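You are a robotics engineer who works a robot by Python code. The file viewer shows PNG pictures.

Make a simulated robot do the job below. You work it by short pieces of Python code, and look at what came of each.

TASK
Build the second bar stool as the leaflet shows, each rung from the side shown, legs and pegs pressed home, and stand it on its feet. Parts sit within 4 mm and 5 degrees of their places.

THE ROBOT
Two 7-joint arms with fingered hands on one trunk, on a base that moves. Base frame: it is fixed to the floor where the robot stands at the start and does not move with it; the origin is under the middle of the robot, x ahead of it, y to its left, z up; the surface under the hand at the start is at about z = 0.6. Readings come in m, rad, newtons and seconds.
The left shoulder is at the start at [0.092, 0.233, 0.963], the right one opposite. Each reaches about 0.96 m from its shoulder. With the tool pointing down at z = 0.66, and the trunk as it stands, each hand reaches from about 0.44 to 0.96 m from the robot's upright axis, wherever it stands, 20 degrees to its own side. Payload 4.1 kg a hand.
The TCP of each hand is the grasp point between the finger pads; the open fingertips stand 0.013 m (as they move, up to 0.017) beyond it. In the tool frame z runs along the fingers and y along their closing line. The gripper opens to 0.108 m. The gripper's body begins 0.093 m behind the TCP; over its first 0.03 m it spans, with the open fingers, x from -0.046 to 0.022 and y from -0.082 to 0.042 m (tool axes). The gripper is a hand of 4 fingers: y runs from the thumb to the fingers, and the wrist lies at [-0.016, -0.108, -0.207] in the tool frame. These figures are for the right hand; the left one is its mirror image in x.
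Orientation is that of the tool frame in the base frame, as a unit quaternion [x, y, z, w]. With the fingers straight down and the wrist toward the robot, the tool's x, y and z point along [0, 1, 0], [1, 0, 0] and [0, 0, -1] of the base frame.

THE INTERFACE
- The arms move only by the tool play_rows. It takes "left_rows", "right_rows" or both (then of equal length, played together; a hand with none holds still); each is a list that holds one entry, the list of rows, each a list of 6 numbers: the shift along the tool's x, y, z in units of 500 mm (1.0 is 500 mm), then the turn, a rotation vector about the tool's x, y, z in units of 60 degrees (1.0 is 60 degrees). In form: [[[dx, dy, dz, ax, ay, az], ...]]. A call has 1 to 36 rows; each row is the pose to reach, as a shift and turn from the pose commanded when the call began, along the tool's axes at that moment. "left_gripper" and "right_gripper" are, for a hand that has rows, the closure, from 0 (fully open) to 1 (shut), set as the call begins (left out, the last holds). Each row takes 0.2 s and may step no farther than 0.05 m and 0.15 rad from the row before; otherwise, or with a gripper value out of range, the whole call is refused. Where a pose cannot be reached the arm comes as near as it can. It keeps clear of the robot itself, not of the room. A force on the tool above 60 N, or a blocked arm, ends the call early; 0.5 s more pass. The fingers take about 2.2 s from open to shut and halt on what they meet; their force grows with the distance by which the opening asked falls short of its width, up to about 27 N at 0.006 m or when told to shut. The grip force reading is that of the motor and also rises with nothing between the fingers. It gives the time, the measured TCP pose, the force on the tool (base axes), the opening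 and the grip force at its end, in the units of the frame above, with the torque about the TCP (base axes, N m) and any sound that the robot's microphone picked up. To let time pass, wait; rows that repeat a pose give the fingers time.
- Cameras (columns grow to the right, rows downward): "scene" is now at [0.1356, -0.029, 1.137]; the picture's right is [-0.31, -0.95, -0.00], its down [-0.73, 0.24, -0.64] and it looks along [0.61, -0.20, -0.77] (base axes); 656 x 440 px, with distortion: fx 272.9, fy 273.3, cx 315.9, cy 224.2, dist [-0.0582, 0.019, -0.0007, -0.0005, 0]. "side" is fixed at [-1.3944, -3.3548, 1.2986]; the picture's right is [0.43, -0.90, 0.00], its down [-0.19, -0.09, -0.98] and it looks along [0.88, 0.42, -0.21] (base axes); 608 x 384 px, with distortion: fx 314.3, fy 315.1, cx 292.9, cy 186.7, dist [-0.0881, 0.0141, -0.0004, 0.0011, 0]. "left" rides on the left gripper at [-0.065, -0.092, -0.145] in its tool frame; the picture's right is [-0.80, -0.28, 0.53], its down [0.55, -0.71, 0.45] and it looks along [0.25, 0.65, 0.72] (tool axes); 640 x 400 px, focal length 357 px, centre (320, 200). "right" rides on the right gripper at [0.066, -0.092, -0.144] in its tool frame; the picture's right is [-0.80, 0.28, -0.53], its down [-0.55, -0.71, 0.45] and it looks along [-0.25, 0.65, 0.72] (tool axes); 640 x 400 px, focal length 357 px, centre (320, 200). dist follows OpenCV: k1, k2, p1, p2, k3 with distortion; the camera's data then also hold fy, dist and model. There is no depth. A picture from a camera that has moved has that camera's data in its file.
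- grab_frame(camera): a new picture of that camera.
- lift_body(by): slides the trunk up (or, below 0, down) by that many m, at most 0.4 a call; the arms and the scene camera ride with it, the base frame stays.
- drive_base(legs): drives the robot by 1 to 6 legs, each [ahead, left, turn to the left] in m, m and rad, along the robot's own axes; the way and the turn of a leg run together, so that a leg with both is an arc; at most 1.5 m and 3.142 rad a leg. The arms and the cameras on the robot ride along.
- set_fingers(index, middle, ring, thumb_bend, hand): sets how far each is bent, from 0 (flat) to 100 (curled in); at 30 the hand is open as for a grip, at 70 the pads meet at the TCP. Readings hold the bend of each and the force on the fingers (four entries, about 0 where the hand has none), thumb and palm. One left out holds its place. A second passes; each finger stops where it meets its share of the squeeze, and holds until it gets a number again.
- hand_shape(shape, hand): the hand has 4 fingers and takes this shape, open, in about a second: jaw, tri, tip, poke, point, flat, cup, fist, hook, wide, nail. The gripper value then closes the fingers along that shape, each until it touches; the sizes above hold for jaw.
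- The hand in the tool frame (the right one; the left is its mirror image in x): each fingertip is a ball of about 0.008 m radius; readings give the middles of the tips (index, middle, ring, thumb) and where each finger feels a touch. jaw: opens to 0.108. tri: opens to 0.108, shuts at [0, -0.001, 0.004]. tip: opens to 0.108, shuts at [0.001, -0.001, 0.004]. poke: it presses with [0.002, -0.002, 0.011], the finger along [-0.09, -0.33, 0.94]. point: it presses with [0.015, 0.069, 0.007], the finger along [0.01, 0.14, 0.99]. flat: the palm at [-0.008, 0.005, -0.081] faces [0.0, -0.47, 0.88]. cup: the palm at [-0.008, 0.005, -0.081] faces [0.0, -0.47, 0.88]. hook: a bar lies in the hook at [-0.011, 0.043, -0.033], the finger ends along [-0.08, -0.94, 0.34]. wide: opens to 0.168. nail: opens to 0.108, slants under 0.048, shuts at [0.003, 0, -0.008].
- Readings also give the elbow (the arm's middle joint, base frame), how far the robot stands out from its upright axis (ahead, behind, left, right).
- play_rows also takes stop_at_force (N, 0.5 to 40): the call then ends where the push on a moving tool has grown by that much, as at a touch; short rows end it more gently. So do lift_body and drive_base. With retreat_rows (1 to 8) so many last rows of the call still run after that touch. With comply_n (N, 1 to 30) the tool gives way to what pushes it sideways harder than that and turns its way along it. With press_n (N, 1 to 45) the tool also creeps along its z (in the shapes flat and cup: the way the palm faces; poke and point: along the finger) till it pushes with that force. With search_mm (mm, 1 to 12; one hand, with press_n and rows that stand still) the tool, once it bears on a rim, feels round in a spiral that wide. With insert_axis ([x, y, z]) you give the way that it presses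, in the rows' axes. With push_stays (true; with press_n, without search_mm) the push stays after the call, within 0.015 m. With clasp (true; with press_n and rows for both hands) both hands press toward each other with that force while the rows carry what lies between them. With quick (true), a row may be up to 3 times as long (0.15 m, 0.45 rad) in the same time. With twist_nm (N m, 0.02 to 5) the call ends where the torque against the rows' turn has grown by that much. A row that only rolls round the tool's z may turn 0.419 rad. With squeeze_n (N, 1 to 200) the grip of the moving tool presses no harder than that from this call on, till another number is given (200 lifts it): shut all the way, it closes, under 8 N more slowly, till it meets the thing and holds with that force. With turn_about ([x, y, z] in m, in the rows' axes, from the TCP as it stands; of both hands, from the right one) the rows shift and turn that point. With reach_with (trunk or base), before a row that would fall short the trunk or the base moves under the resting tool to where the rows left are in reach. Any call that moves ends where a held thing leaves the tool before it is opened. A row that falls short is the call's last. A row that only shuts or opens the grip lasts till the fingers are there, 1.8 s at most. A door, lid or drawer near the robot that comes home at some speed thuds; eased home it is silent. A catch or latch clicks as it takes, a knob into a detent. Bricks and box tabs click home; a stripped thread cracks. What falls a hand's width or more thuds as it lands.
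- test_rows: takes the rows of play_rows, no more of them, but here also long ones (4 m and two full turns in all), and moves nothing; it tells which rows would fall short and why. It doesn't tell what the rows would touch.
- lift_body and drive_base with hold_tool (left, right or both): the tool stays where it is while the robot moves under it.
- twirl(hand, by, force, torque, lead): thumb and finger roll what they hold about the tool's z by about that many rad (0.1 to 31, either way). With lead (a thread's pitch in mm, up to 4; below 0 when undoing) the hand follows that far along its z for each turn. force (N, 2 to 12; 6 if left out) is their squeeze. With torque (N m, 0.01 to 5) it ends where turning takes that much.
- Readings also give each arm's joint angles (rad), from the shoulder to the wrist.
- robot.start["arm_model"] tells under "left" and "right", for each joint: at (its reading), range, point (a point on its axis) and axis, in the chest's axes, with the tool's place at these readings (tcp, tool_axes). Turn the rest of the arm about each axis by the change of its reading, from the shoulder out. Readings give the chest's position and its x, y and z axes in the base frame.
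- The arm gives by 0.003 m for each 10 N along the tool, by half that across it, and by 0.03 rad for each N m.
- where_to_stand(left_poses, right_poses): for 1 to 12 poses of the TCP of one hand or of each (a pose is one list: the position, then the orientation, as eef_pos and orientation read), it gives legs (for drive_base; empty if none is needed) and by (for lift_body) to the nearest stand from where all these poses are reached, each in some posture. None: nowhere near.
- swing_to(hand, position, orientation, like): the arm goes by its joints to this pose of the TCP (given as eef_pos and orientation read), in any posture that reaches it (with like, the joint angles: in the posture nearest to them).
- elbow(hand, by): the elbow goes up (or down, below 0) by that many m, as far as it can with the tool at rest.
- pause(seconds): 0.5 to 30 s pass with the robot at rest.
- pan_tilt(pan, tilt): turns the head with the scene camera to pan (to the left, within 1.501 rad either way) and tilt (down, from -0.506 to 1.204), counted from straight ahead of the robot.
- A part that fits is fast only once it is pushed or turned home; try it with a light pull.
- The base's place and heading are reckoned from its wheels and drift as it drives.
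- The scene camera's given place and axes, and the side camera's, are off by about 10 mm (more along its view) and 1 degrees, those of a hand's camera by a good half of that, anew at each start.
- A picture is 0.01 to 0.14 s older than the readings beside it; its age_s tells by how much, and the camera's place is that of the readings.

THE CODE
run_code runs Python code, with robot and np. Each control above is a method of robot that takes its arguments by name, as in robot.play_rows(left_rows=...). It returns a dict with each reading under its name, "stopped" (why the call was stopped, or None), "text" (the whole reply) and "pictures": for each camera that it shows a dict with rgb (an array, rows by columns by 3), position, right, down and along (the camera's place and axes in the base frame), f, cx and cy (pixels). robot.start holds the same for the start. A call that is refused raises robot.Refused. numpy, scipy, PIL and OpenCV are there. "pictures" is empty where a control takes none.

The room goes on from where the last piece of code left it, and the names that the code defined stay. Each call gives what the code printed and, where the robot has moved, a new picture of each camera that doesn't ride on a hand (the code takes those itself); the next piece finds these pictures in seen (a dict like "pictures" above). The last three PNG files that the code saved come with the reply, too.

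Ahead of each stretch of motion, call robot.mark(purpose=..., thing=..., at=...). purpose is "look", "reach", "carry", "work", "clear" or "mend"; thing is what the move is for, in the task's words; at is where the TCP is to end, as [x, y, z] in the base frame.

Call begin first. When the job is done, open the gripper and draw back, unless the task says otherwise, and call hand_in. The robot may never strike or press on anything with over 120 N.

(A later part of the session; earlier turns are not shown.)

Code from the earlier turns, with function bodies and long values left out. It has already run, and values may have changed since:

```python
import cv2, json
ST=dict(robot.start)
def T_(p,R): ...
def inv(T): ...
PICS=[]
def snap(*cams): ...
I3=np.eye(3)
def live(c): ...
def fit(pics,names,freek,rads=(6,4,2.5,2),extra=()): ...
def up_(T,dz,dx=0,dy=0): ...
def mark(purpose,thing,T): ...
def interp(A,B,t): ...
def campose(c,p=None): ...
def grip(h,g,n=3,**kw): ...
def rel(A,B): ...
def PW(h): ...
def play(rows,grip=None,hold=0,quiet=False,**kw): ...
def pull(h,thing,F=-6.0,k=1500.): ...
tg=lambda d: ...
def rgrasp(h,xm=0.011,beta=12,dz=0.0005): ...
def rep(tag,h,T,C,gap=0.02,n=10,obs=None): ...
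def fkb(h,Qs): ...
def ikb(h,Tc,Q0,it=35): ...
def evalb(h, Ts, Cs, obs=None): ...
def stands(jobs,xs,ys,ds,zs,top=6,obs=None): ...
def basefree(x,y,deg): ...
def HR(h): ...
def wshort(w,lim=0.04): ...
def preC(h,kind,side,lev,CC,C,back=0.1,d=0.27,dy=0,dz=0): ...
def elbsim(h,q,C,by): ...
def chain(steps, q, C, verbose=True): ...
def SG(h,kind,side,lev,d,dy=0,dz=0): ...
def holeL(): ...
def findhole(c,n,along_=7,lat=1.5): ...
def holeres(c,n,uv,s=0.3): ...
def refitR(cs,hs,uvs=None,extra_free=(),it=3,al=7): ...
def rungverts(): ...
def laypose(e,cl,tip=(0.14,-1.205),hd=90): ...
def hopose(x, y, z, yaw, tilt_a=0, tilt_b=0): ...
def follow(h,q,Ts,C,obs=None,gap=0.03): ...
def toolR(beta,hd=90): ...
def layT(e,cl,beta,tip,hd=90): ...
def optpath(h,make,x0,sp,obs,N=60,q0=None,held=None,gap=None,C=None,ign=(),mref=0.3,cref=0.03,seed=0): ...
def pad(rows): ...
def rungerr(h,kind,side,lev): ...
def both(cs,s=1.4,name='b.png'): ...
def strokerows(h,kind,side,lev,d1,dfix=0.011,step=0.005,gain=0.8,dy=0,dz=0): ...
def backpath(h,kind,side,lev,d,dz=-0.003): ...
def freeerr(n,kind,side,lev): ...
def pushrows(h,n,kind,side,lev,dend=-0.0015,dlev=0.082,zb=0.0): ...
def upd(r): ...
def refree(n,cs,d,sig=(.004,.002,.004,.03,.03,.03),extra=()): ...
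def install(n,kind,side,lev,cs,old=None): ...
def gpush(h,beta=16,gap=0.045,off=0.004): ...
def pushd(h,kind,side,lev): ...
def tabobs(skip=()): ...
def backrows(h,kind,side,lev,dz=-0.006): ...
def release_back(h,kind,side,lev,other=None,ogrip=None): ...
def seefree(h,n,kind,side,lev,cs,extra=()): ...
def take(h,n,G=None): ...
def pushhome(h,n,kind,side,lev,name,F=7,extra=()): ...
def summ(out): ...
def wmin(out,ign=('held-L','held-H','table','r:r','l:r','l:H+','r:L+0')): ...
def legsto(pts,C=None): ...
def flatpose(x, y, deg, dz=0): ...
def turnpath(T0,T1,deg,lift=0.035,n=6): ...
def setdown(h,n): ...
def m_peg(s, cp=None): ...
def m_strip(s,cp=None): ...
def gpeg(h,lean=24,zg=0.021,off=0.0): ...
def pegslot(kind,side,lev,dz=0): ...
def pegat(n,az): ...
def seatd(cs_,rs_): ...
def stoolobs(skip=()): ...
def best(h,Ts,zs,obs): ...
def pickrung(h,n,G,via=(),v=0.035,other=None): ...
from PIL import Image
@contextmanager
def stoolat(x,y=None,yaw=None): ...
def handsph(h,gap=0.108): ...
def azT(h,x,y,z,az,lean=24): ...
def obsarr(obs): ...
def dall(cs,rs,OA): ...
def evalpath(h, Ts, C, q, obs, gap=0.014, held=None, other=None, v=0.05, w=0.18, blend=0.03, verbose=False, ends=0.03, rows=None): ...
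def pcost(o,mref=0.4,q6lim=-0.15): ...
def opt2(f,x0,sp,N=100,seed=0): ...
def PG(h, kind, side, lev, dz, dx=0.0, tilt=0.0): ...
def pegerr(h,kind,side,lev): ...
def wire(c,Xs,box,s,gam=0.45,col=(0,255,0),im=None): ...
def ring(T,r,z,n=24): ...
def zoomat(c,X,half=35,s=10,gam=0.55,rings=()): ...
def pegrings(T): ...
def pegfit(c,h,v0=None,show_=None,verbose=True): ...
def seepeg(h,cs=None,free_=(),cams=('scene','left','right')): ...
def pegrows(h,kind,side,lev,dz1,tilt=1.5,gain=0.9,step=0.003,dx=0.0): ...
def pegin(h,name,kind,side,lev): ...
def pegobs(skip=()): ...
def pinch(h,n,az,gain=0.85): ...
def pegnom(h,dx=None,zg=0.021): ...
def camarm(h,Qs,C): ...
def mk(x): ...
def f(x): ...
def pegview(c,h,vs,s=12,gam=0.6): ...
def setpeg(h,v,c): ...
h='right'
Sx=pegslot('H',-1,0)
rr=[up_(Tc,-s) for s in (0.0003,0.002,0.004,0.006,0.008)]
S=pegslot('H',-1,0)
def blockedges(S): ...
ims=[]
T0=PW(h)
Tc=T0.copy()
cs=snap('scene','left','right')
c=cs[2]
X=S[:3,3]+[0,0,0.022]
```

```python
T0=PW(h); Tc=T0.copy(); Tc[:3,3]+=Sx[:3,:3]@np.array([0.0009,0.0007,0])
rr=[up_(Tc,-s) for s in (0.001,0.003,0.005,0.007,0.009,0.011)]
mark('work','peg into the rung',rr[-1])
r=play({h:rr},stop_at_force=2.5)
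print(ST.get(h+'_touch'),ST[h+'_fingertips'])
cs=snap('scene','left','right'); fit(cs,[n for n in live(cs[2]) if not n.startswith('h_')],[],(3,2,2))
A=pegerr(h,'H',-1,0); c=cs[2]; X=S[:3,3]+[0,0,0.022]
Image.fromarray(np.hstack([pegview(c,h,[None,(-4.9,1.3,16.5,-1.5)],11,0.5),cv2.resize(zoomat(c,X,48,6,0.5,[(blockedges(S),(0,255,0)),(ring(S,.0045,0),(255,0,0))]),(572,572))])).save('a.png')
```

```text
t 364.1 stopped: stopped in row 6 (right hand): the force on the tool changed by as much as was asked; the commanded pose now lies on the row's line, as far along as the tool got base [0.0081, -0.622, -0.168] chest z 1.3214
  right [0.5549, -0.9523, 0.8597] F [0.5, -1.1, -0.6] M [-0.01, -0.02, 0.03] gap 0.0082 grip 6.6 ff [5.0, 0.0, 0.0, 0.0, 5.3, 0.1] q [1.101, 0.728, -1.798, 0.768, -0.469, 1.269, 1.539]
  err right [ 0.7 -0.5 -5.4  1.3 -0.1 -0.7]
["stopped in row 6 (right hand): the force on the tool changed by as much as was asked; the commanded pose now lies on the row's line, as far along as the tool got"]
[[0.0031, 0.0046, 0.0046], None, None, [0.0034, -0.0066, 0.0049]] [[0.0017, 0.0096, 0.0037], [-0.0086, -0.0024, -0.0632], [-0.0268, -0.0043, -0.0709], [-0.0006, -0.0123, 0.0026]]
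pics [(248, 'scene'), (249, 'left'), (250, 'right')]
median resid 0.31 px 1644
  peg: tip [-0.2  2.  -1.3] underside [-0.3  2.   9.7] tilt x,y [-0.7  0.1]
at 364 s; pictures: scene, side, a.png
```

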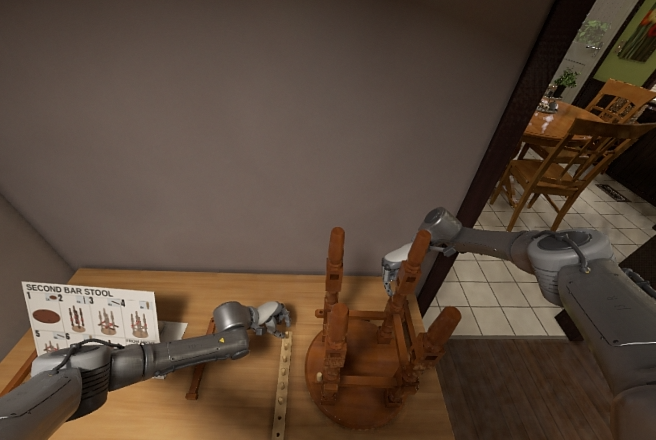

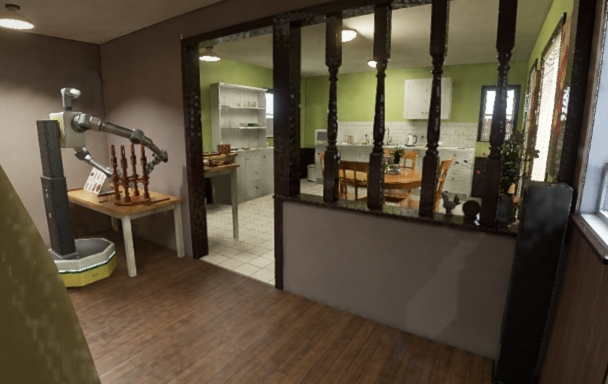

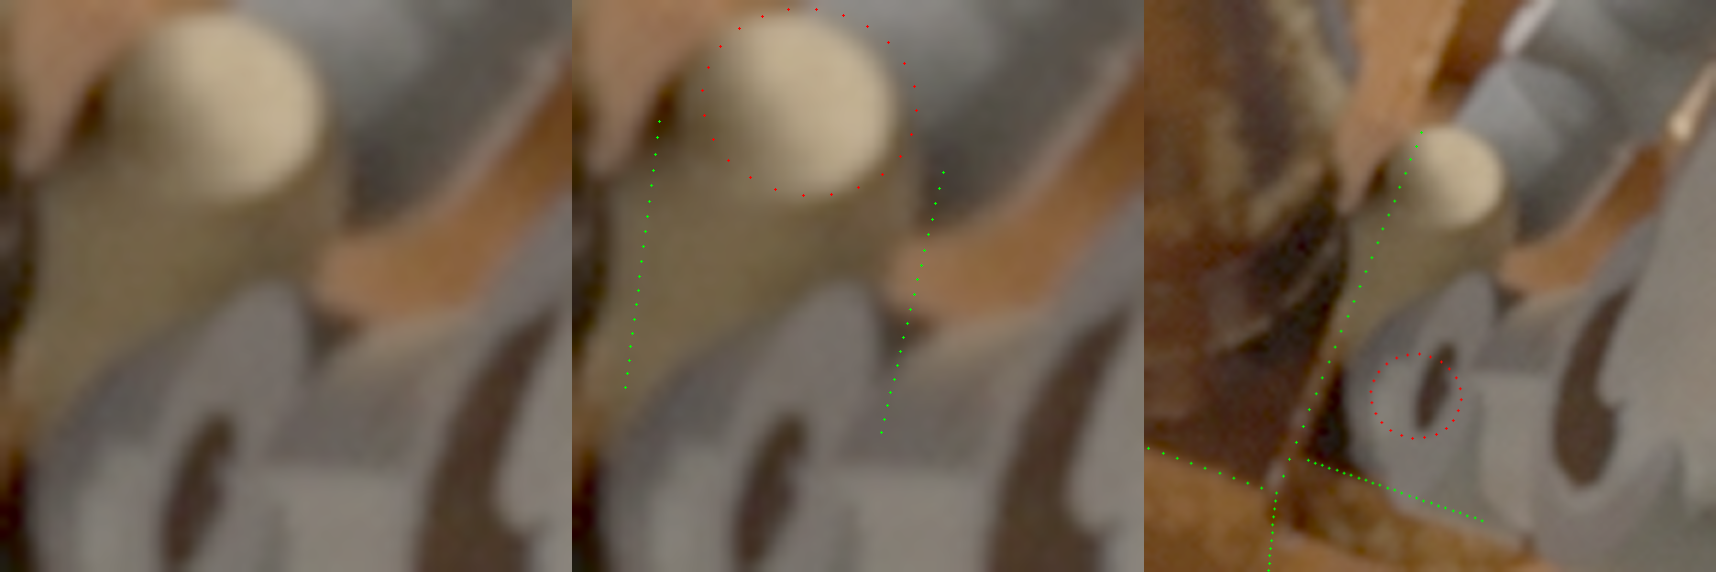

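```python
T0=PW(h); Tc=T0.copy(); Tc[:3,3]+=Sx[:3,:3]@np.array([-0.0056,-0.001,0.003])
mark('mend','peg, new pinch',Tc)
r=play({h:[T0,interp(T0,Tc,0.5),Tc]},{h:0.845})
print(ST.get(h+'_touch'),ST[h+'_fingertips'])
cs=snap('scene','left','right'); fit(cs,[n for n in live(cs[2]) if not n.startswith('h_')],[],(3,2,2))
c=cs[2]; X=S[:3,3]+[0,0,0.022]; tips=np.array(ST[h+'_fingertips']); print([((inv(S)@PW(h)@np.r_[t,1])[:3]*1000).round(1) for t in tips[[0,3]]])
def pegw(c,T):
    cl=(campose(c)[:3,3]-T[:3,3])@T[:3,:3]; a=np.arctan2(cl[1],cl[0]); L=[]
    for sg in(1,-1):
        b=a+sg*np.arccos(0.0068/np.hypot(*cl[:2])); L+=[[.0068*np.cos(b),.0068*np.sin(b),z] for z in np.arange(0,0.028,0.0015)]
    return [(ring(T,.005,.0304),(255,0,0)),(np.array(L)@T[:3,:3].T+T[:3,3],(0,255,255))]
Image.fromarray(np.hstack([zoomat(c,X,44,8,0.5),zoomat(c,X,44,8,0.5,[(blockedges(S),(0,255,0))]+pegw(c,S@T_([0,0,0.009],I3)))])).save('a.png')
```

```text
t 366.0 stopped: None base [0.0081, -0.622, -0.168] chest z 1.3215
  right [0.5515, -0.9524, 0.8606] F [-0.3, -0.4, -0.4] M [0.04, 0.02, -0.01] gap 0.0162 grip 0.0 ff [0.0, 0.1, 0.1, 0.0, 0.0, 0.0] q [1.103, 0.747, -1.794, 0.808, -0.476, 1.251, 1.55]
  err right [-1.8 -0.3  0.9 -1.  -1.9 -0.8]
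[]
None [[-0.0001, 0.0163, 0.0045], [-0.0091, -0.0046, -0.0525], [-0.0276, -0.0088, -0.0604], [0.0002, -0.0165, 0.003]]
pics [(251, 'scene'), (252, 'left'), (253, 'right')]
median resid 0.28 px 1746
[array([ 0.7, 17.2, 27.8]), array([  1. , -15.6,  29.3])]
at 366 s; pictures: scene, side, a.png
```

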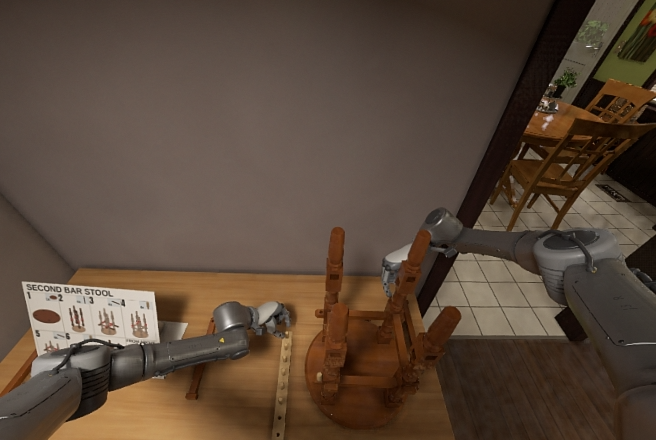

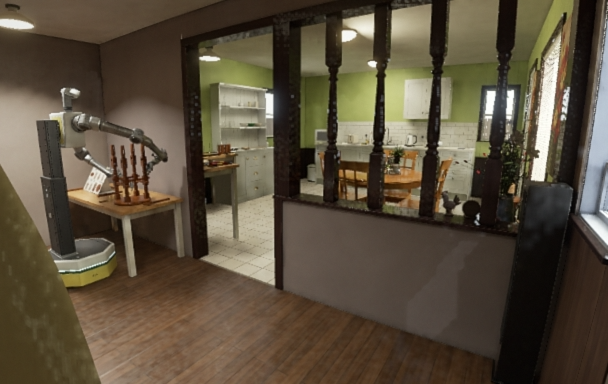

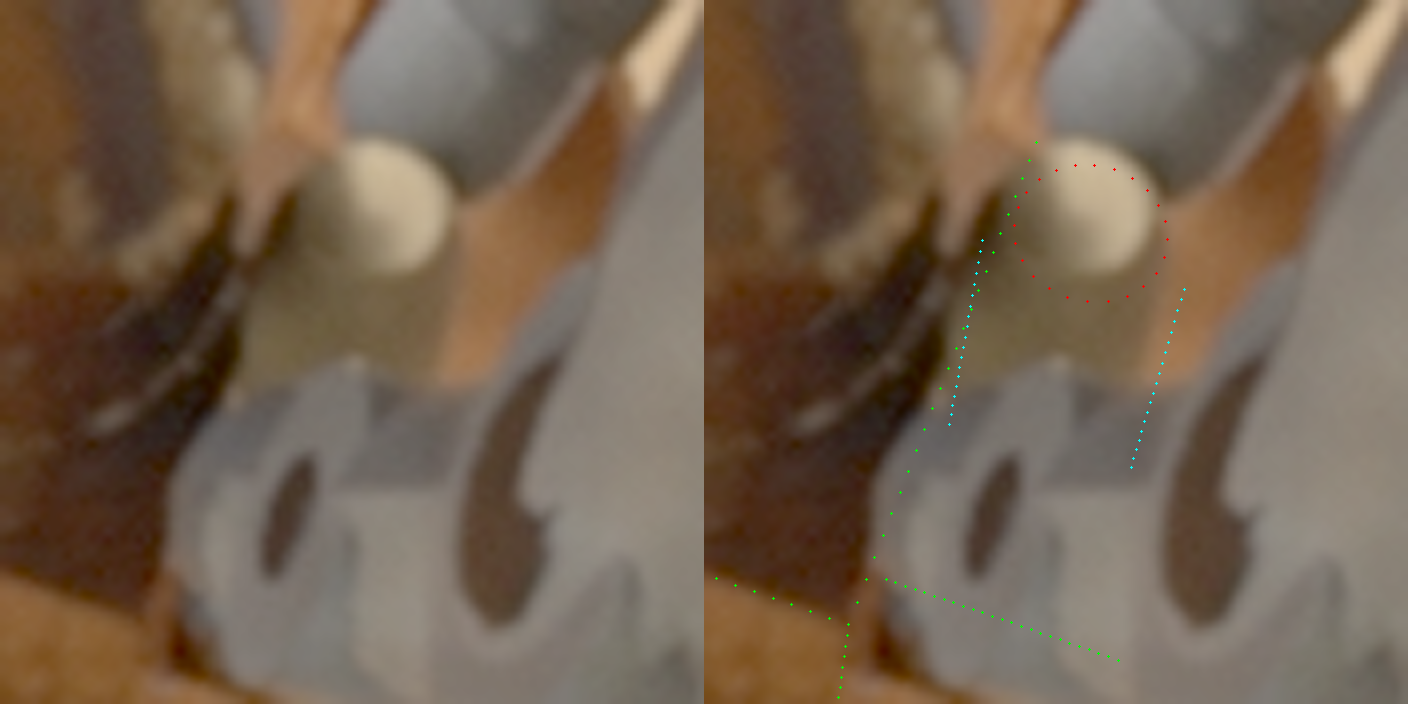

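```python
T0=PW(h); Tc=T0.copy(); Tc[:3,3]+=Sx[:3,:3]@np.array([-0.0017,-0.001,0.001])
r=play({h:[Tc]},quiet=True)
r=grip(h,1.0,2,squeeze_n=12)
cs=snap('scene','left','right'); fit(cs,[n for n in live(cs[2]) if not n.startswith('h_')],[],(3,2,2))
c=cs[2]; tips=np.array(ST[h+'_fingertips']); print([((inv(S)@PW(h)@np.r_[t,1])[:3]*1000).round(1) for t in tips[[0,3]]])
G,I=pegfit(c,h)
Image.fromarray(np.hstack([zoomat(c,X,44,8,0.5),zoomat(c,X,44,8,0.5,[(blockedges(S),(0,255,0))]+pegw(c,S@T_([0,0,0.009],I3)))])).save('a.png'); Image.fromarray(I).save('b.png')
```

```text
t 368.0 stopped: None base [0.0081, -0.622, -0.168] chest z 1.3215
  right [0.5472, -0.9532, 0.8618] F [-0.1, 0.0, 0.3] M [-0.02, 0.02, -0.02] gap 0.0107 grip 12.0 ff [11.1, 0.1, 0.0, 0.0, 11.0, 0.1] q [1.101, 0.757, -1.792, 0.824, -0.48, 1.246, 1.552]
  tips [[0.0009, 0.0119, 0.0043], [-0.0088, -0.0029, -0.0604], [-0.0273, -0.0067, -0.0693], [-0.0003, -0.0117, 0.0034]] ['left_mean force: [-0.06, 0.15, -0.12]', 'right_mean force: [0.1, 0.04, 0.11]', 'right_touch: [[0.0001, 0.0084, 0.0034], -, -, [0.0001, -0.0063, 0.0022]]']
pics [(254, 'scene'), (255, 'left'), (256, 'right')]
median resid 0.30 px 1687
[array([-3.5, 11.3, 29. ]), array([ -2.1, -12.3,  29.3])]
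  pegfit right dx -1.3 dy 0.0 grip z 18.5 pivot 3.9 roll -0.3
at 368 s; pictures: scene, side, a.png, b.png
```

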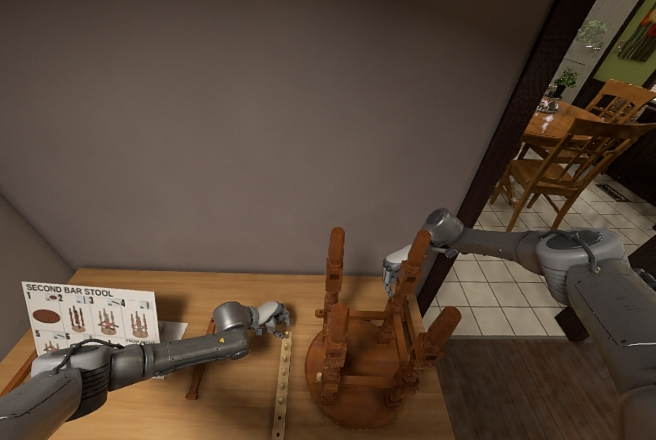

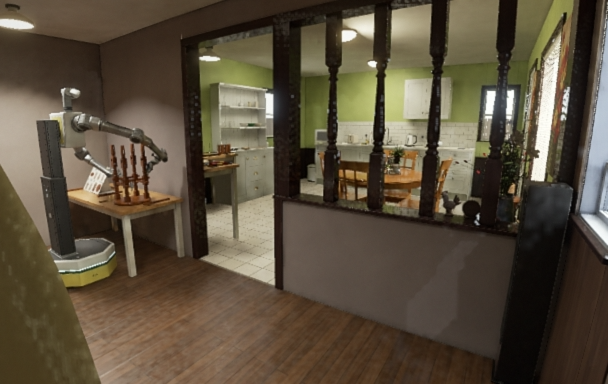

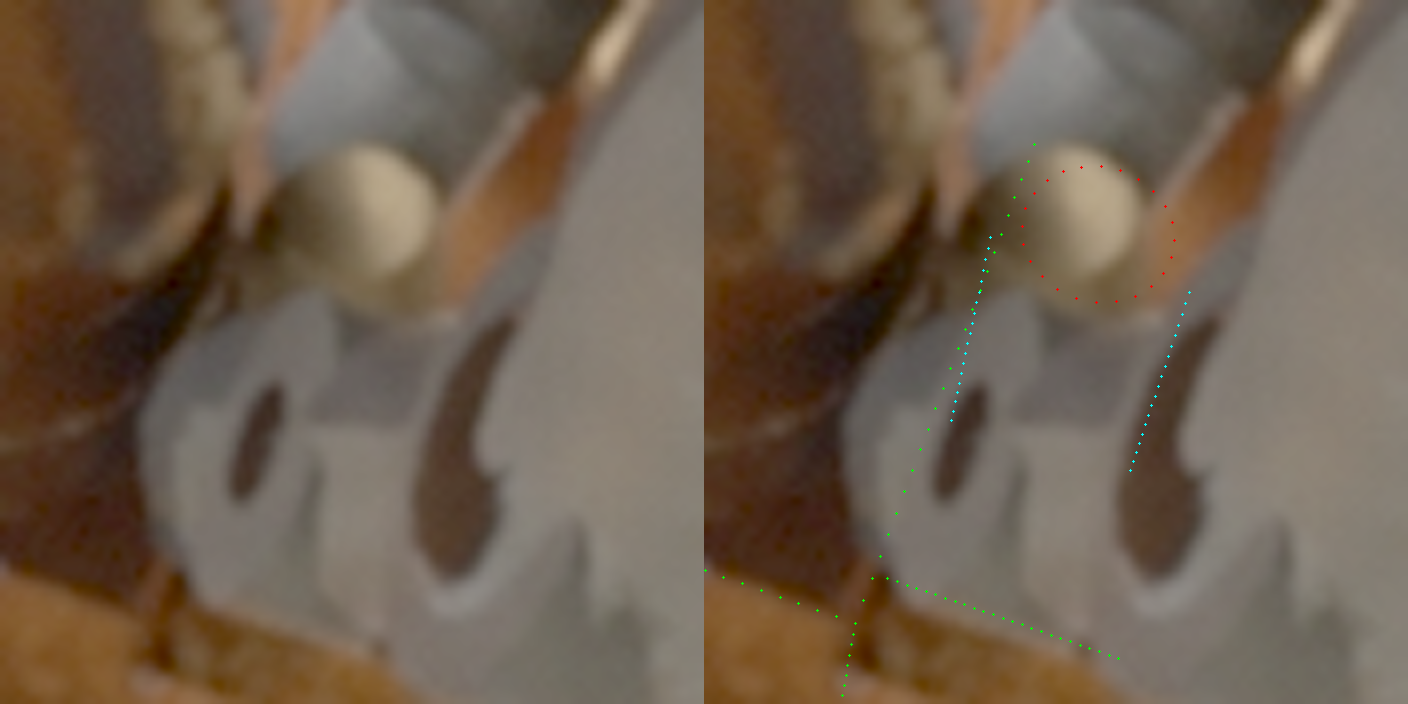

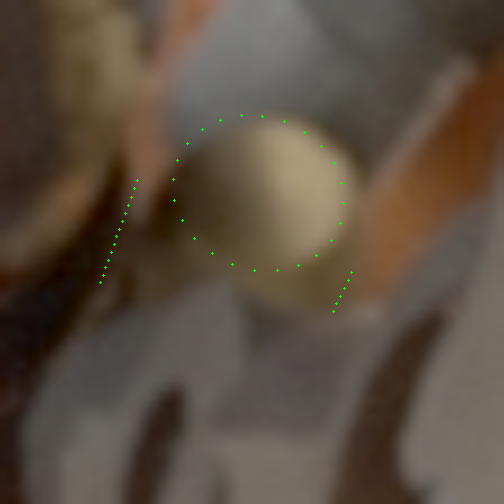

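```python
h='right'; setpeg(h,(0.3,0.3,19.3,-2.5),cs[2]); pegerr(h,'H',-1,0)
T0=PW(h); Tc=T0.copy(); Tc[:3,3]+=Sx[:3,:3]@np.array([0.0028,0.0,0.0])
rr=[up_(Tc,-s) for s in (0.0,0.001,0.003,0.005,0.007,0.009)]
mark('work','peg home',up_(Tc,-0.010))
r=play({h:rr},stop_at_force=7)
print(ST.get(h+'_touch'),ST[h+'_fingertips'])
cs=snap('scene','left','right'); fit(cs,[n for n in live(cs[2]) if not n.startswith('h_')],[],(3,2,2))
c=cs[2]; tips=np.array(ST[h+'_fingertips']); print([((inv(S)@PW(h)@np.r_[t,1])[:3]*1000).round(1) for t in tips[[0,3]]]); A=pegerr(h,'H',-1,0)
Image.fromarray(np.hstack([zoomat(c,X,44,8,0.5),zoomat(c,X,44,8,0.5,[(blockedges(S),(0,255,0))]+pegw(c,S@T_([0,0,max(0,A[2,3])],I3)))])).save('a.png')
```

```text
  peg: tip [-1.6 -0.3 -1.1] underside [-1.9 -0.3  9.9] tilt x,y [-1.7  0.1]
t 369.9 stopped: stopped in row 6 (right hand): the force on the tool changed by as much as was asked; the commanded pose now lies on the row's line, as far along as the tool got base [0.0081, -0.622, -0.168] chest z 1.3214
  right [0.5503, -0.9546, 0.8573] F [-0.3, -0.3, 0.3] M [0.03, 0.02, 0.02] gap 0.0108 grip 11.9 ff [12.0, 0.0, 0.0, 0.0, 12.1, 0.0] q [1.096, 0.737, -1.794, 0.782, -0.473, 1.264, 1.539]
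  err right [ 0.2  1.1 -4.8 -1.5 -4.4  1. ]
["stopped in row 6 (right hand): the force on the tool changed by as much as was asked; the commanded pose now lies on the row's line, as far along as the tool got"]
[[0.0002, 0.0073, 0.0029], None, None, [0.0006, -0.0059, 0.0038]] [[0.0009, 0.0119, 0.0043], [-0.0092, -0.0016, -0.0628], [-0.0269, -0.0038, -0.0706], [-0.0003, -0.0117, 0.0034]]
pics [(257, 'scene'), (258, 'left'), (259, 'right')]
median resid 0.29 px 1729
[array([ 0. , 11.4, 24.4]), array([  1.5, -12.2,  24.7])]
  peg: tip [ 1.8 -0.1 -5.7] underside [ 1.5 -0.1  5.3] tilt x,y [-1.3 -0. ]
at 370 s; pictures: scene, side, a.png
```

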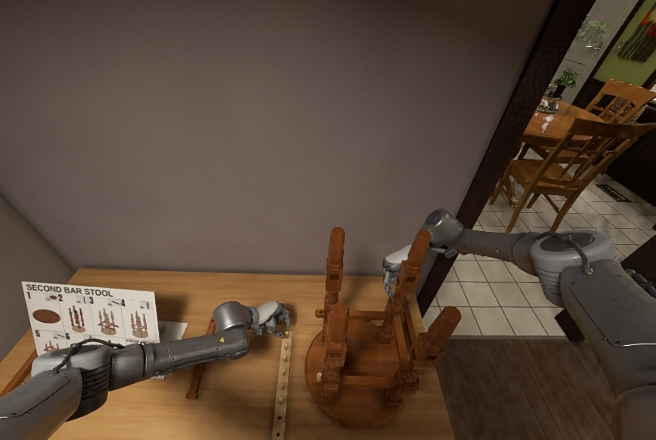

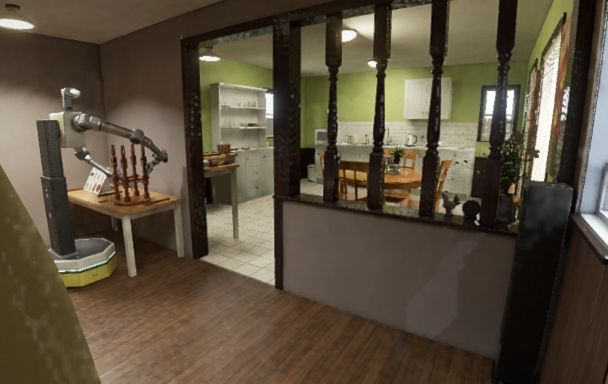

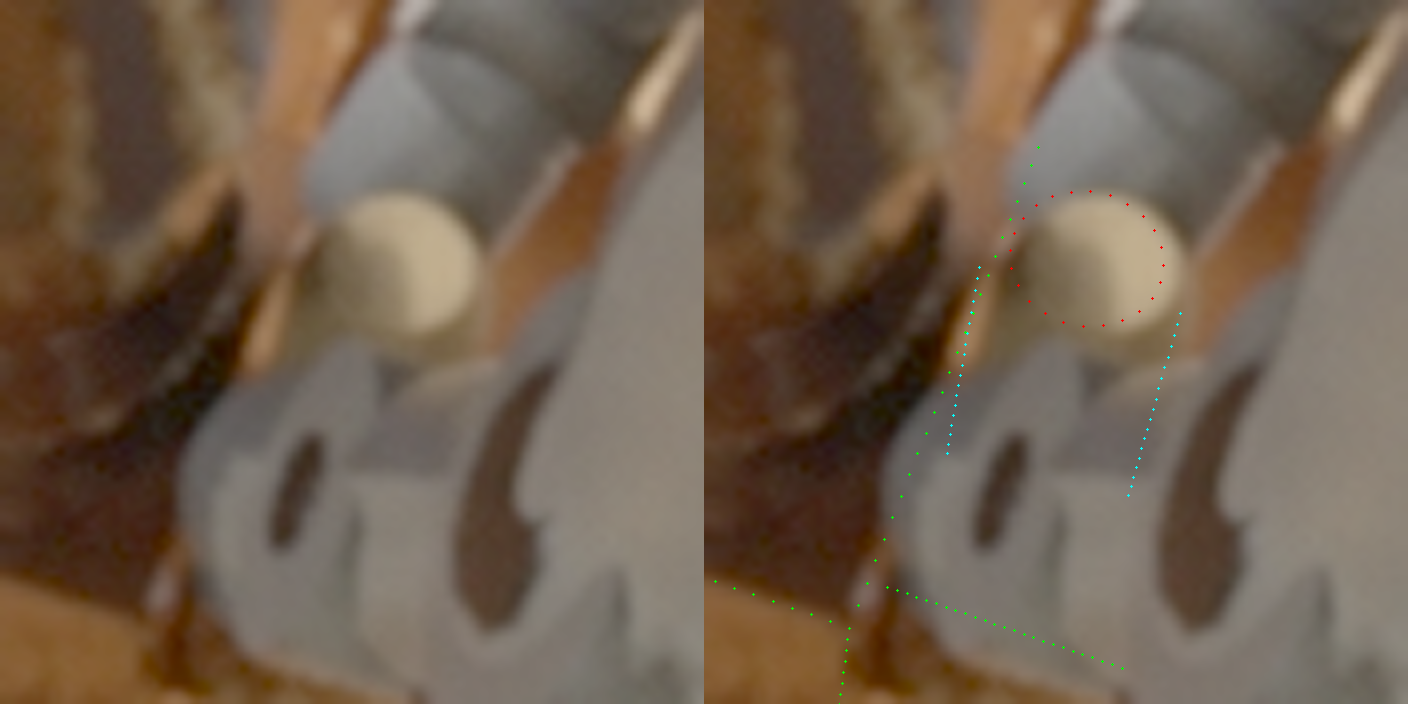

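```python
T0=PW(h); Tc=T0.copy(); Tc[:3,3]+=Sx[:3,:3]@np.array([-0.0006,0.0,0.0])
rr=[up_(Tc,-s) for s in (0.001,0.003,0.0055,0.008,0.010,0.012,0.0135)]
r=play({h:rr},{h:1.0},stop_at_force=18,squeeze_n=20)
print(ST.get(h+'_touch'),ST[h+'_fingertips'])
cs=snap('scene','left','right'); fit(cs,[n for n in live(cs[2]) if not n.startswith('h_')],[],(3,2,2))
c=cs[2]; tips=np.array(ST[h+'_fingertips']); print([((inv(S)@PW(h)@np.r_[t,1])[:3]*1000).round(1) for t in tips[[0,3]]]); A=pegerr(h,'H',-1,0)
Image.fromarray(np.hstack([zoomat(c,X,44,8,0.5),zoomat(c,X,44,8,0.5,[(blockedges(S),(0,255,0))]+pegw(c,S))])).save('a.png')
```

```text
t 371.9 stopped: stopped in row 7 (right hand): the force on the tool changed by as much as was asked; the commanded pose now lies on the row's line, as far along as the tool got base [0.0081, -0.622, -0.168] chest z 1.3212
  right [0.5516, -0.9527, 0.8543] F [-0.7, -0.9, 3.4] M [-0.01, 0.01, 0.02] gap 0.0089 grip 20.2 ff [18.8, 0.1, 0.1, 0.0, 19.8, 0.1] q [1.089, 0.724, -1.792, 0.757, -0.469, 1.276, 1.532]
  err right [ -0.6  -0.9 -10.9  -3.8  -1.    2.5]
["stopped in row 7 (right hand): the force on the tool changed by as much as was asked; the commanded pose now lies on the row's line, as far along as the tool got"]
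[[0.0011, 0.0076, 0.0041], None, None, [-0.0007, -0.0061, 0.0023]] [[0.0028, 0.0125, 0.0042], [-0.0086, -0.0036, -0.0626], [-0.0269, -0.0038, -0.0706], [0.0012, -0.0122, 0.0026]]
pics [(260, 'scene'), (261, 'left'), (262, 'right')]
median resid 0.32 px 1680
[array([-1.2, 12.1, 22.5]), array([  0.9, -12.6,  23.2])]
  peg: tip [ 2.2  0.  -8.6] underside [1.9 0.  2.4] tilt x,y [-1.3 -0.2]
at 372 s; pictures: scene, side, a.png
```

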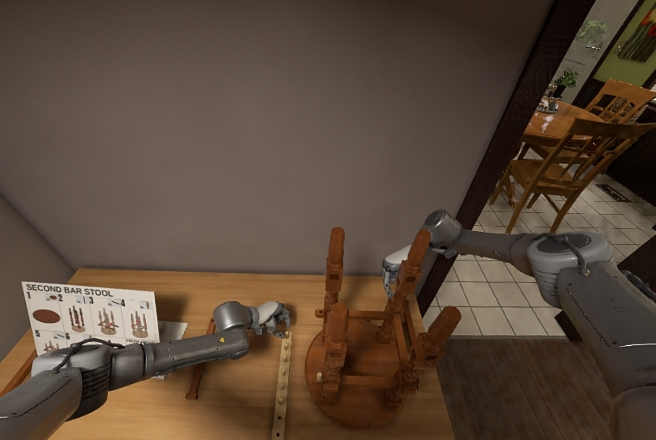

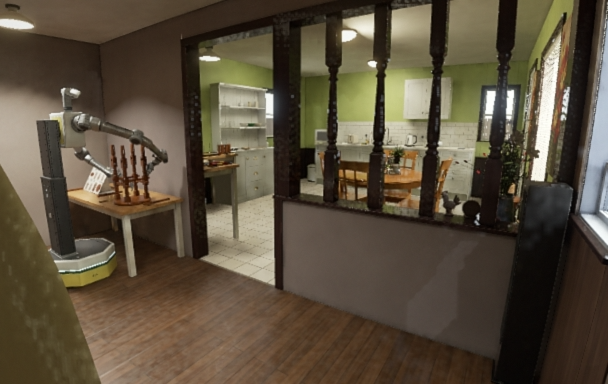

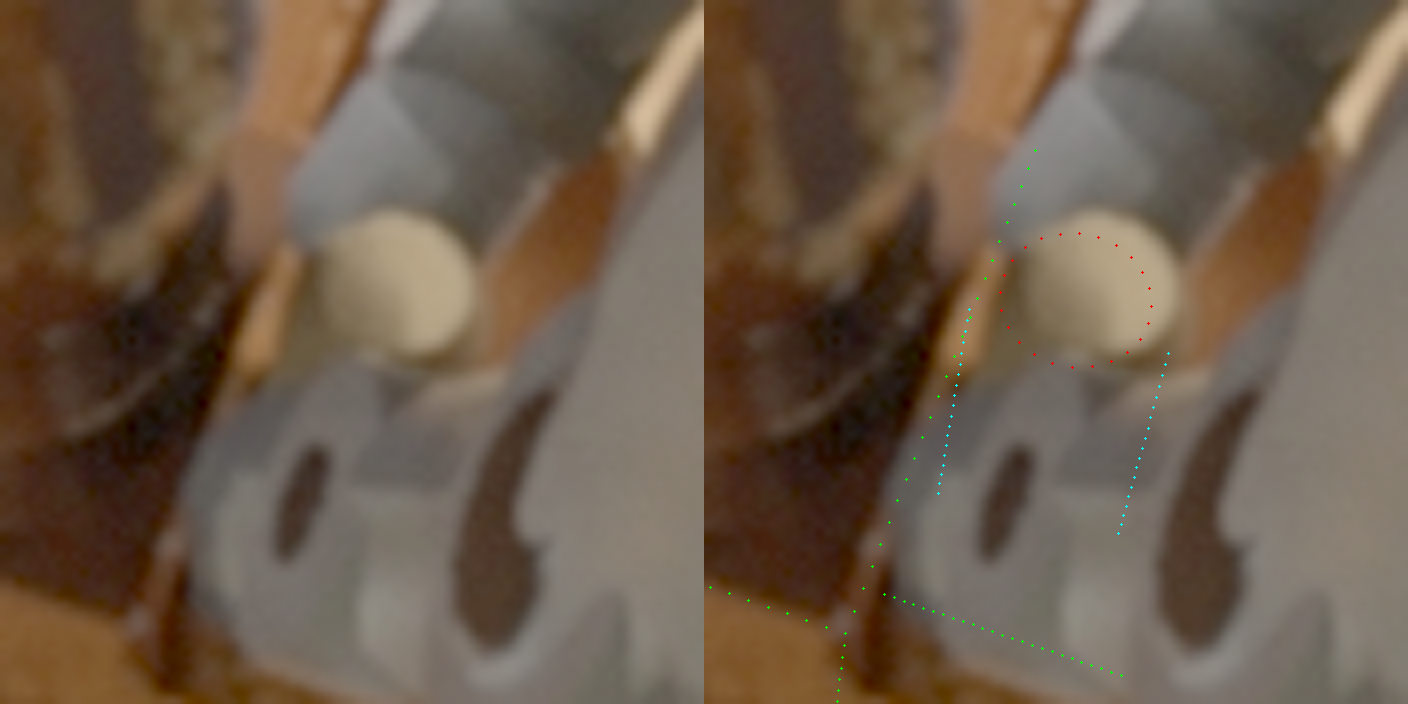

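```python
T0=PW(h); Tc=T0.copy(); Tc[:3,3]+=Sx[:3,:3]@np.array([-0.0016,0.0,0.0])
rr=[up_(Tc,-s) for s in (0.0,0.0015,0.003,0.0045,0.006,0.0075,0.009)]
r=play({h:rr},stop_at_force=19)
print(ST.get(h+'_touch'),ST[h+'_fingertips'])
cs=snap('scene','left','right'); fit(cs,[n for n in live(cs[2]) if not n.startswith('h_')],[],(3,2,2))
c=cs[2]; tips=np.array(ST[h+'_fingertips']); print([((inv(S)@PW(h)@np.r_[t,1])[:3]*1000).round(1) for t in tips[[0,3]]]); A=pegerr(h,'H',-1,0)
Image.fromarray(np.hstack([zoomat(c,X,44,8,0.5),zoomat(c,X,44,8,0.5,[(blockedges(S),(0,255,0))]+pegw(c,S))])).save('a.png')
```

```text
t 373.8 stopped: None base [0.008, -0.622, -0.168] chest z 1.3209
  right [0.5525, -0.9542, 0.8527] F [2.1, -3.1, 16.1] M [0.03, 0.02, -0.05] gap 0.0093 grip 20.2 ff [24.9, 0.0, 0.0, 0.0, 22.8, 0.0] q [1.082, 0.719, -1.789, 0.749, -0.468, 1.272, 1.527]
  err right [-2.3  0.5 -7.6 -2.4  1.8  4.2]
['heard: snap']
[[0.0022, 0.0078, 0.0049], None, None, [0.0003, -0.0066, 0.0033]] [[0.0014, 0.0107, 0.0039], [-0.0086, -0.0036, -0.0626], [-0.0269, -0.0038, -0.0706], [-0.0006, -0.0121, 0.0028]]
pics [(263, 'scene'), (264, 'left'), (265, 'right')]
median resid 0.29 px 1763
[array([ 0. , 10.8, 19.3]), array([  2.2, -12. ,  19.3])]
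  peg: tip [  2.    0.7 -11.5] underside [ 1.8  0.6 -0.5] tilt x,y [-1.4 -0.4]
at 374 s; pictures: scene, side, a.png
```

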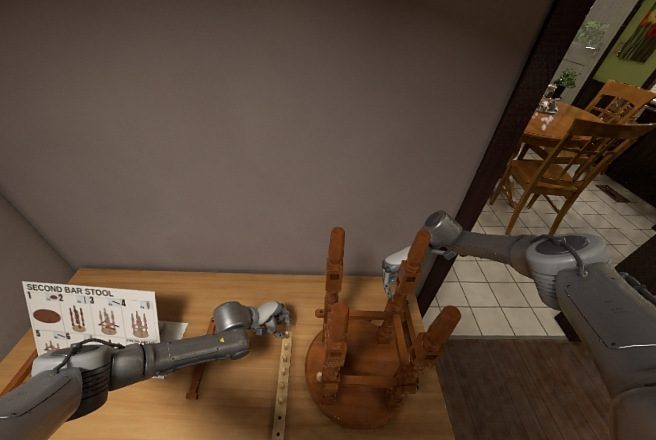

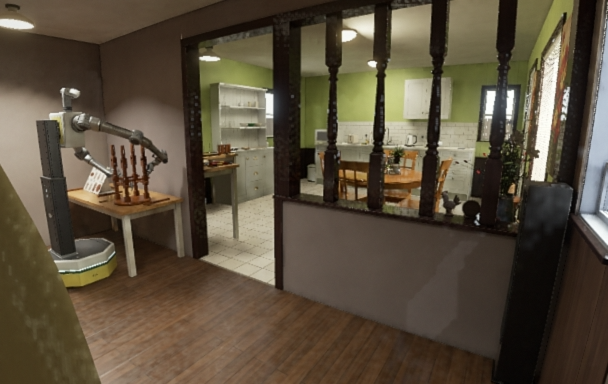

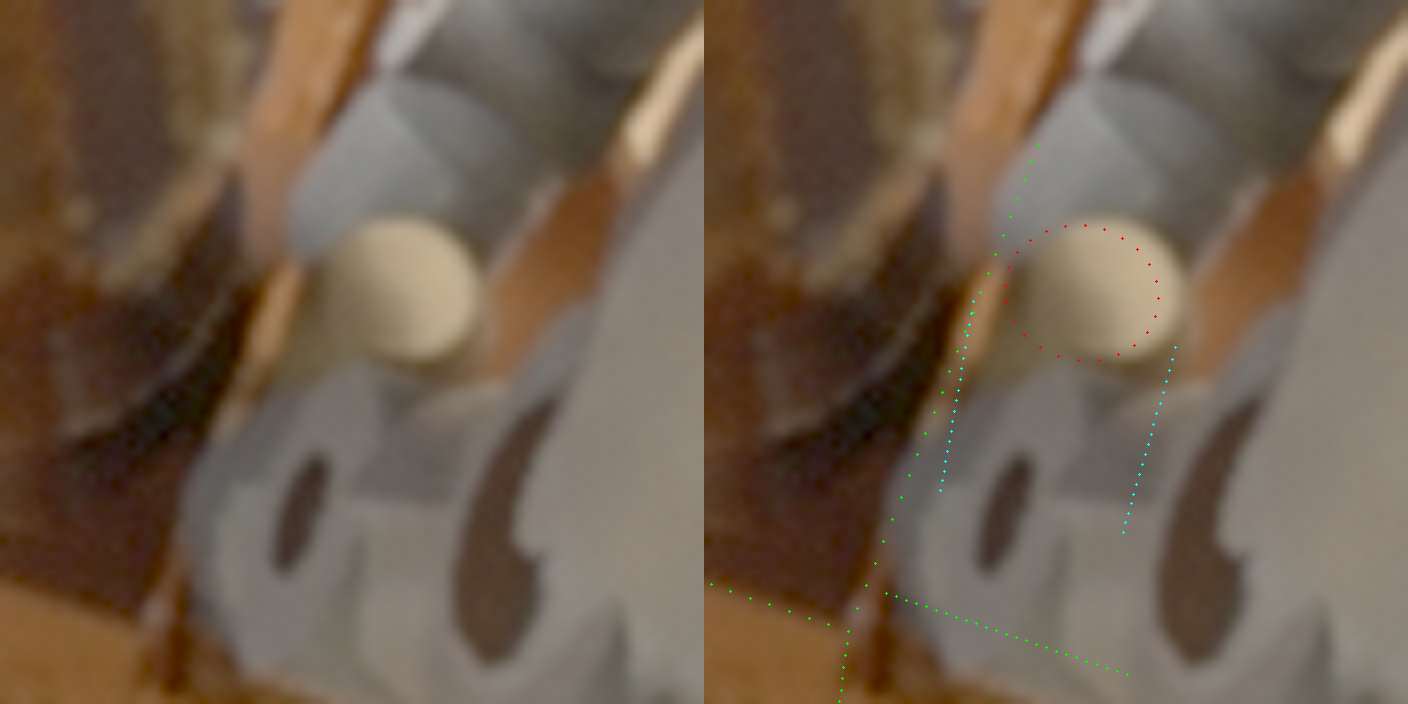

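```python
r=pull(h,'peg',F=-4.0,k=1800.)
cs=snap('scene','left','right'); fit(cs,[n for n in live(cs[2]) if not n.startswith('h_')],[],(3,2,2)); c=cs[2]
Image.fromarray(np.hstack([zoomat(c,X,44,8,0.5,[(blockedges(S),(0,255,0))]+pegw(c,S))])).save('a.png')
```

```text
t 375.1 stopped: None base [0.0081, -0.622, -0.168] chest z 1.3211
  right [0.5511, -0.9532, 0.8533] F [5.1, -0.8, 0.4] M [-0.1, -0.03, -0.09] gap 0.009 grip 19.8 ff [24.1, 0.0, 0.0, 0.0, 18.6, 0.0] q [1.089, 0.738, -1.787, 0.787, -0.478, 1.253, 1.541]
  err right [ 0.6  0.2  9.1  6.4  3.  -0.2]
[]
  rose 0.6 mm of 11.2
pics [(266, 'scene'), (267, 'left'), (268, 'right')]
median resid 0.32 px 1689
at 375 s; pictures: scene, side, a.png
```

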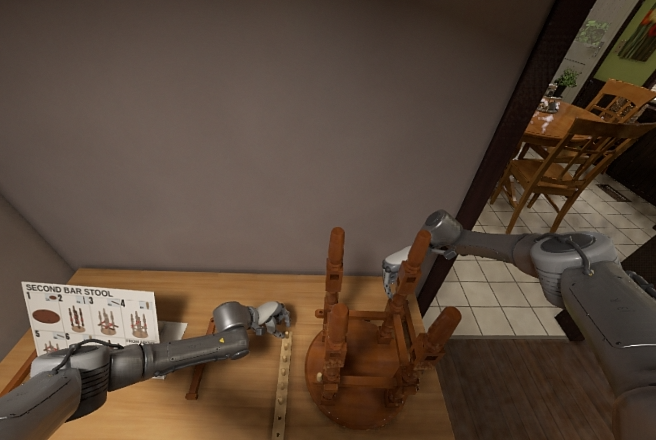

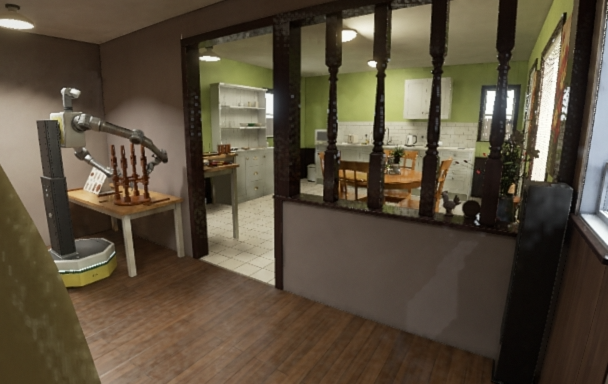

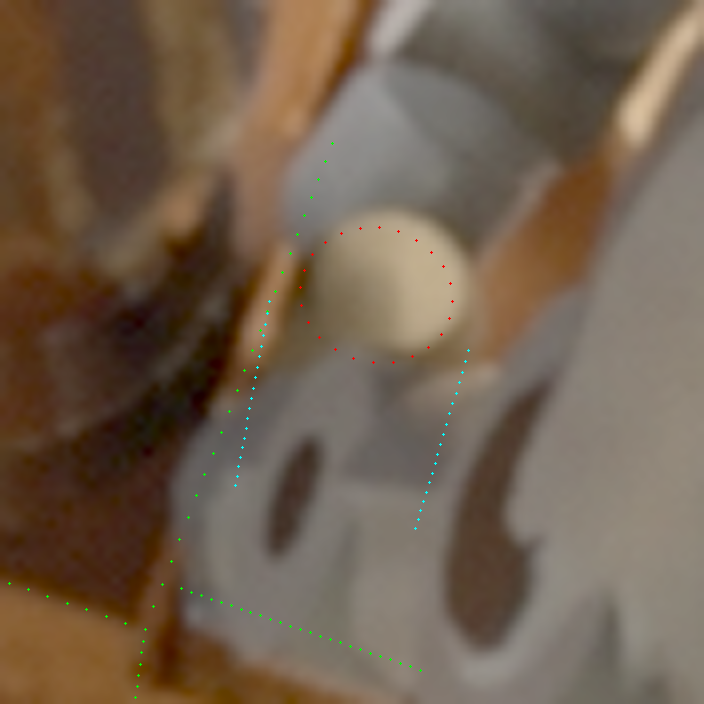

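```python
T0=PW(h); r=play({h:[up_(T0,0.002,0.001),up_(T0,0.0035,0.0018)]})
cs=snap('scene','left','right'); fit(cs,[n for n in live(cs[2]) if not n.startswith('h_')],[],(3,2,2)); c=cs[2]
Image.fromarray(np.hstack([zoomat(c,X,44,8,0.5,[(blockedges(S),(0,255,0))]+pegw(c,S))])).save('a.png')
```

```text
t 376.8 stopped: None base [0.0081, -0.622, -0.168] chest z 1.3222
  right [0.5507, -0.9548, 0.8615] F [0.1, 0.4, -0.2] M [-0.01, -0.06, 0.04] gap 0.0088 grip 20.1 ff [16.9, 0.1, 0.0, 0.0, 17.4, 0.1] q [1.098, 0.747, -1.785, 0.799, -0.48, 1.262, 1.548]
  err right [ 1.9  1.6 -4.6 -1.2 -4.8 -1.9]
[]
pics [(269, 'scene'), (270, 'left'), (271, 'right')]
median resid 0.34 px 1743
at 377 s; pictures: scene, side, a.png
```

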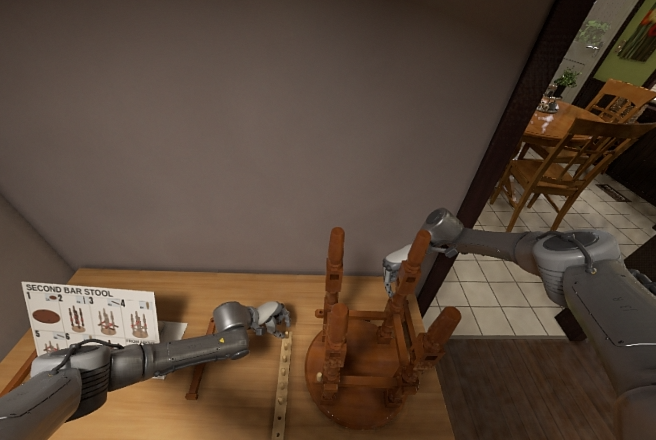

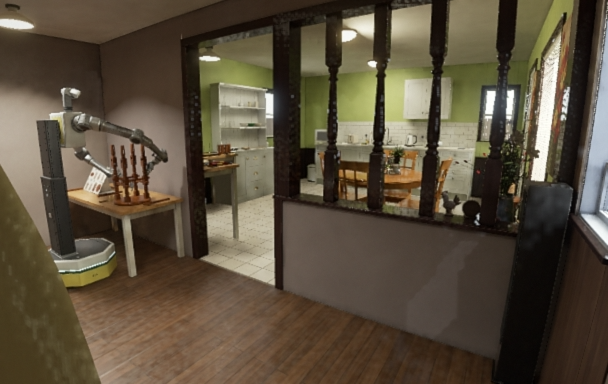

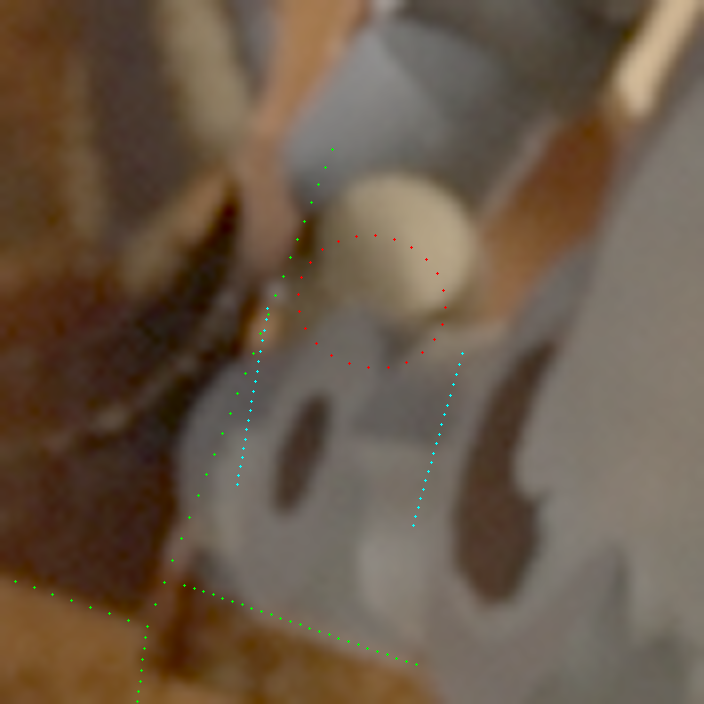

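```python
T0=PW(h); tips=np.array(ST[h+'_fingertips']); print([((inv(S)@PW(h)@np.r_[t,1])[:3]*1000).round(1) for t in tips[[0,3]]])
mark('mend','peg, lifted clear and pressed home again',T0)
r=play({h:[up_(T0,0.004),up_(T0,0.008)]})
cs=snap('scene','left','right'); fit(cs,[n for n in live(cs[2]) if not n.startswith('h_')],[],(3,2,2)); c=cs[2]
tips=np.array(ST[h+'_fingertips']); print([((inv(S)@PW(h)@np.r_[t,1])[:3]*1000).round(1) for t in tips[[0,3]]]); print(rel(up_(T0,0.008),PW(h)))
Image.fromarray(np.hstack([zoomat(c,X,44,8,0.5),zoomat(c,X,44,8,0.5,[(blockedges(S),(0,255,0))]+pegw(c,S@T_([0.001,0,0.015],I3)))])).save('a.png')
```

```text
[array([-2.1, 10.5, 28.6]), array([  1.7, -12.7,  28.6])]
t 377.8 stopped: None base [0.0081, -0.622, -0.168] chest z 1.3221
  right [0.5511, -0.9544, 0.8682] F [0.4, -0.2, -0.1] M [0.02, -0.01, 0.01] gap 0.0093 grip 10.0 ff [8.9, 0.0, 0.1, 0.0, 8.8, 0.1] q [1.107, 0.759, -1.784, 0.82, -0.483, 1.26, 1.56]
  err right [-0.1  0.8  0.2  1.5 -0.2  1.9]
['heard: pop']
pics [(272, 'scene'), (273, 'left'), (274, 'right')]
median resid 0.30 px 1758
[array([-1.1, 11.3, 36.4]), array([  1.5, -13.5,  36.4])]
[-0.19  0.95  0.19  0.04  0.    0.  ]
at 378 s; pictures: scene, side, a.png
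```

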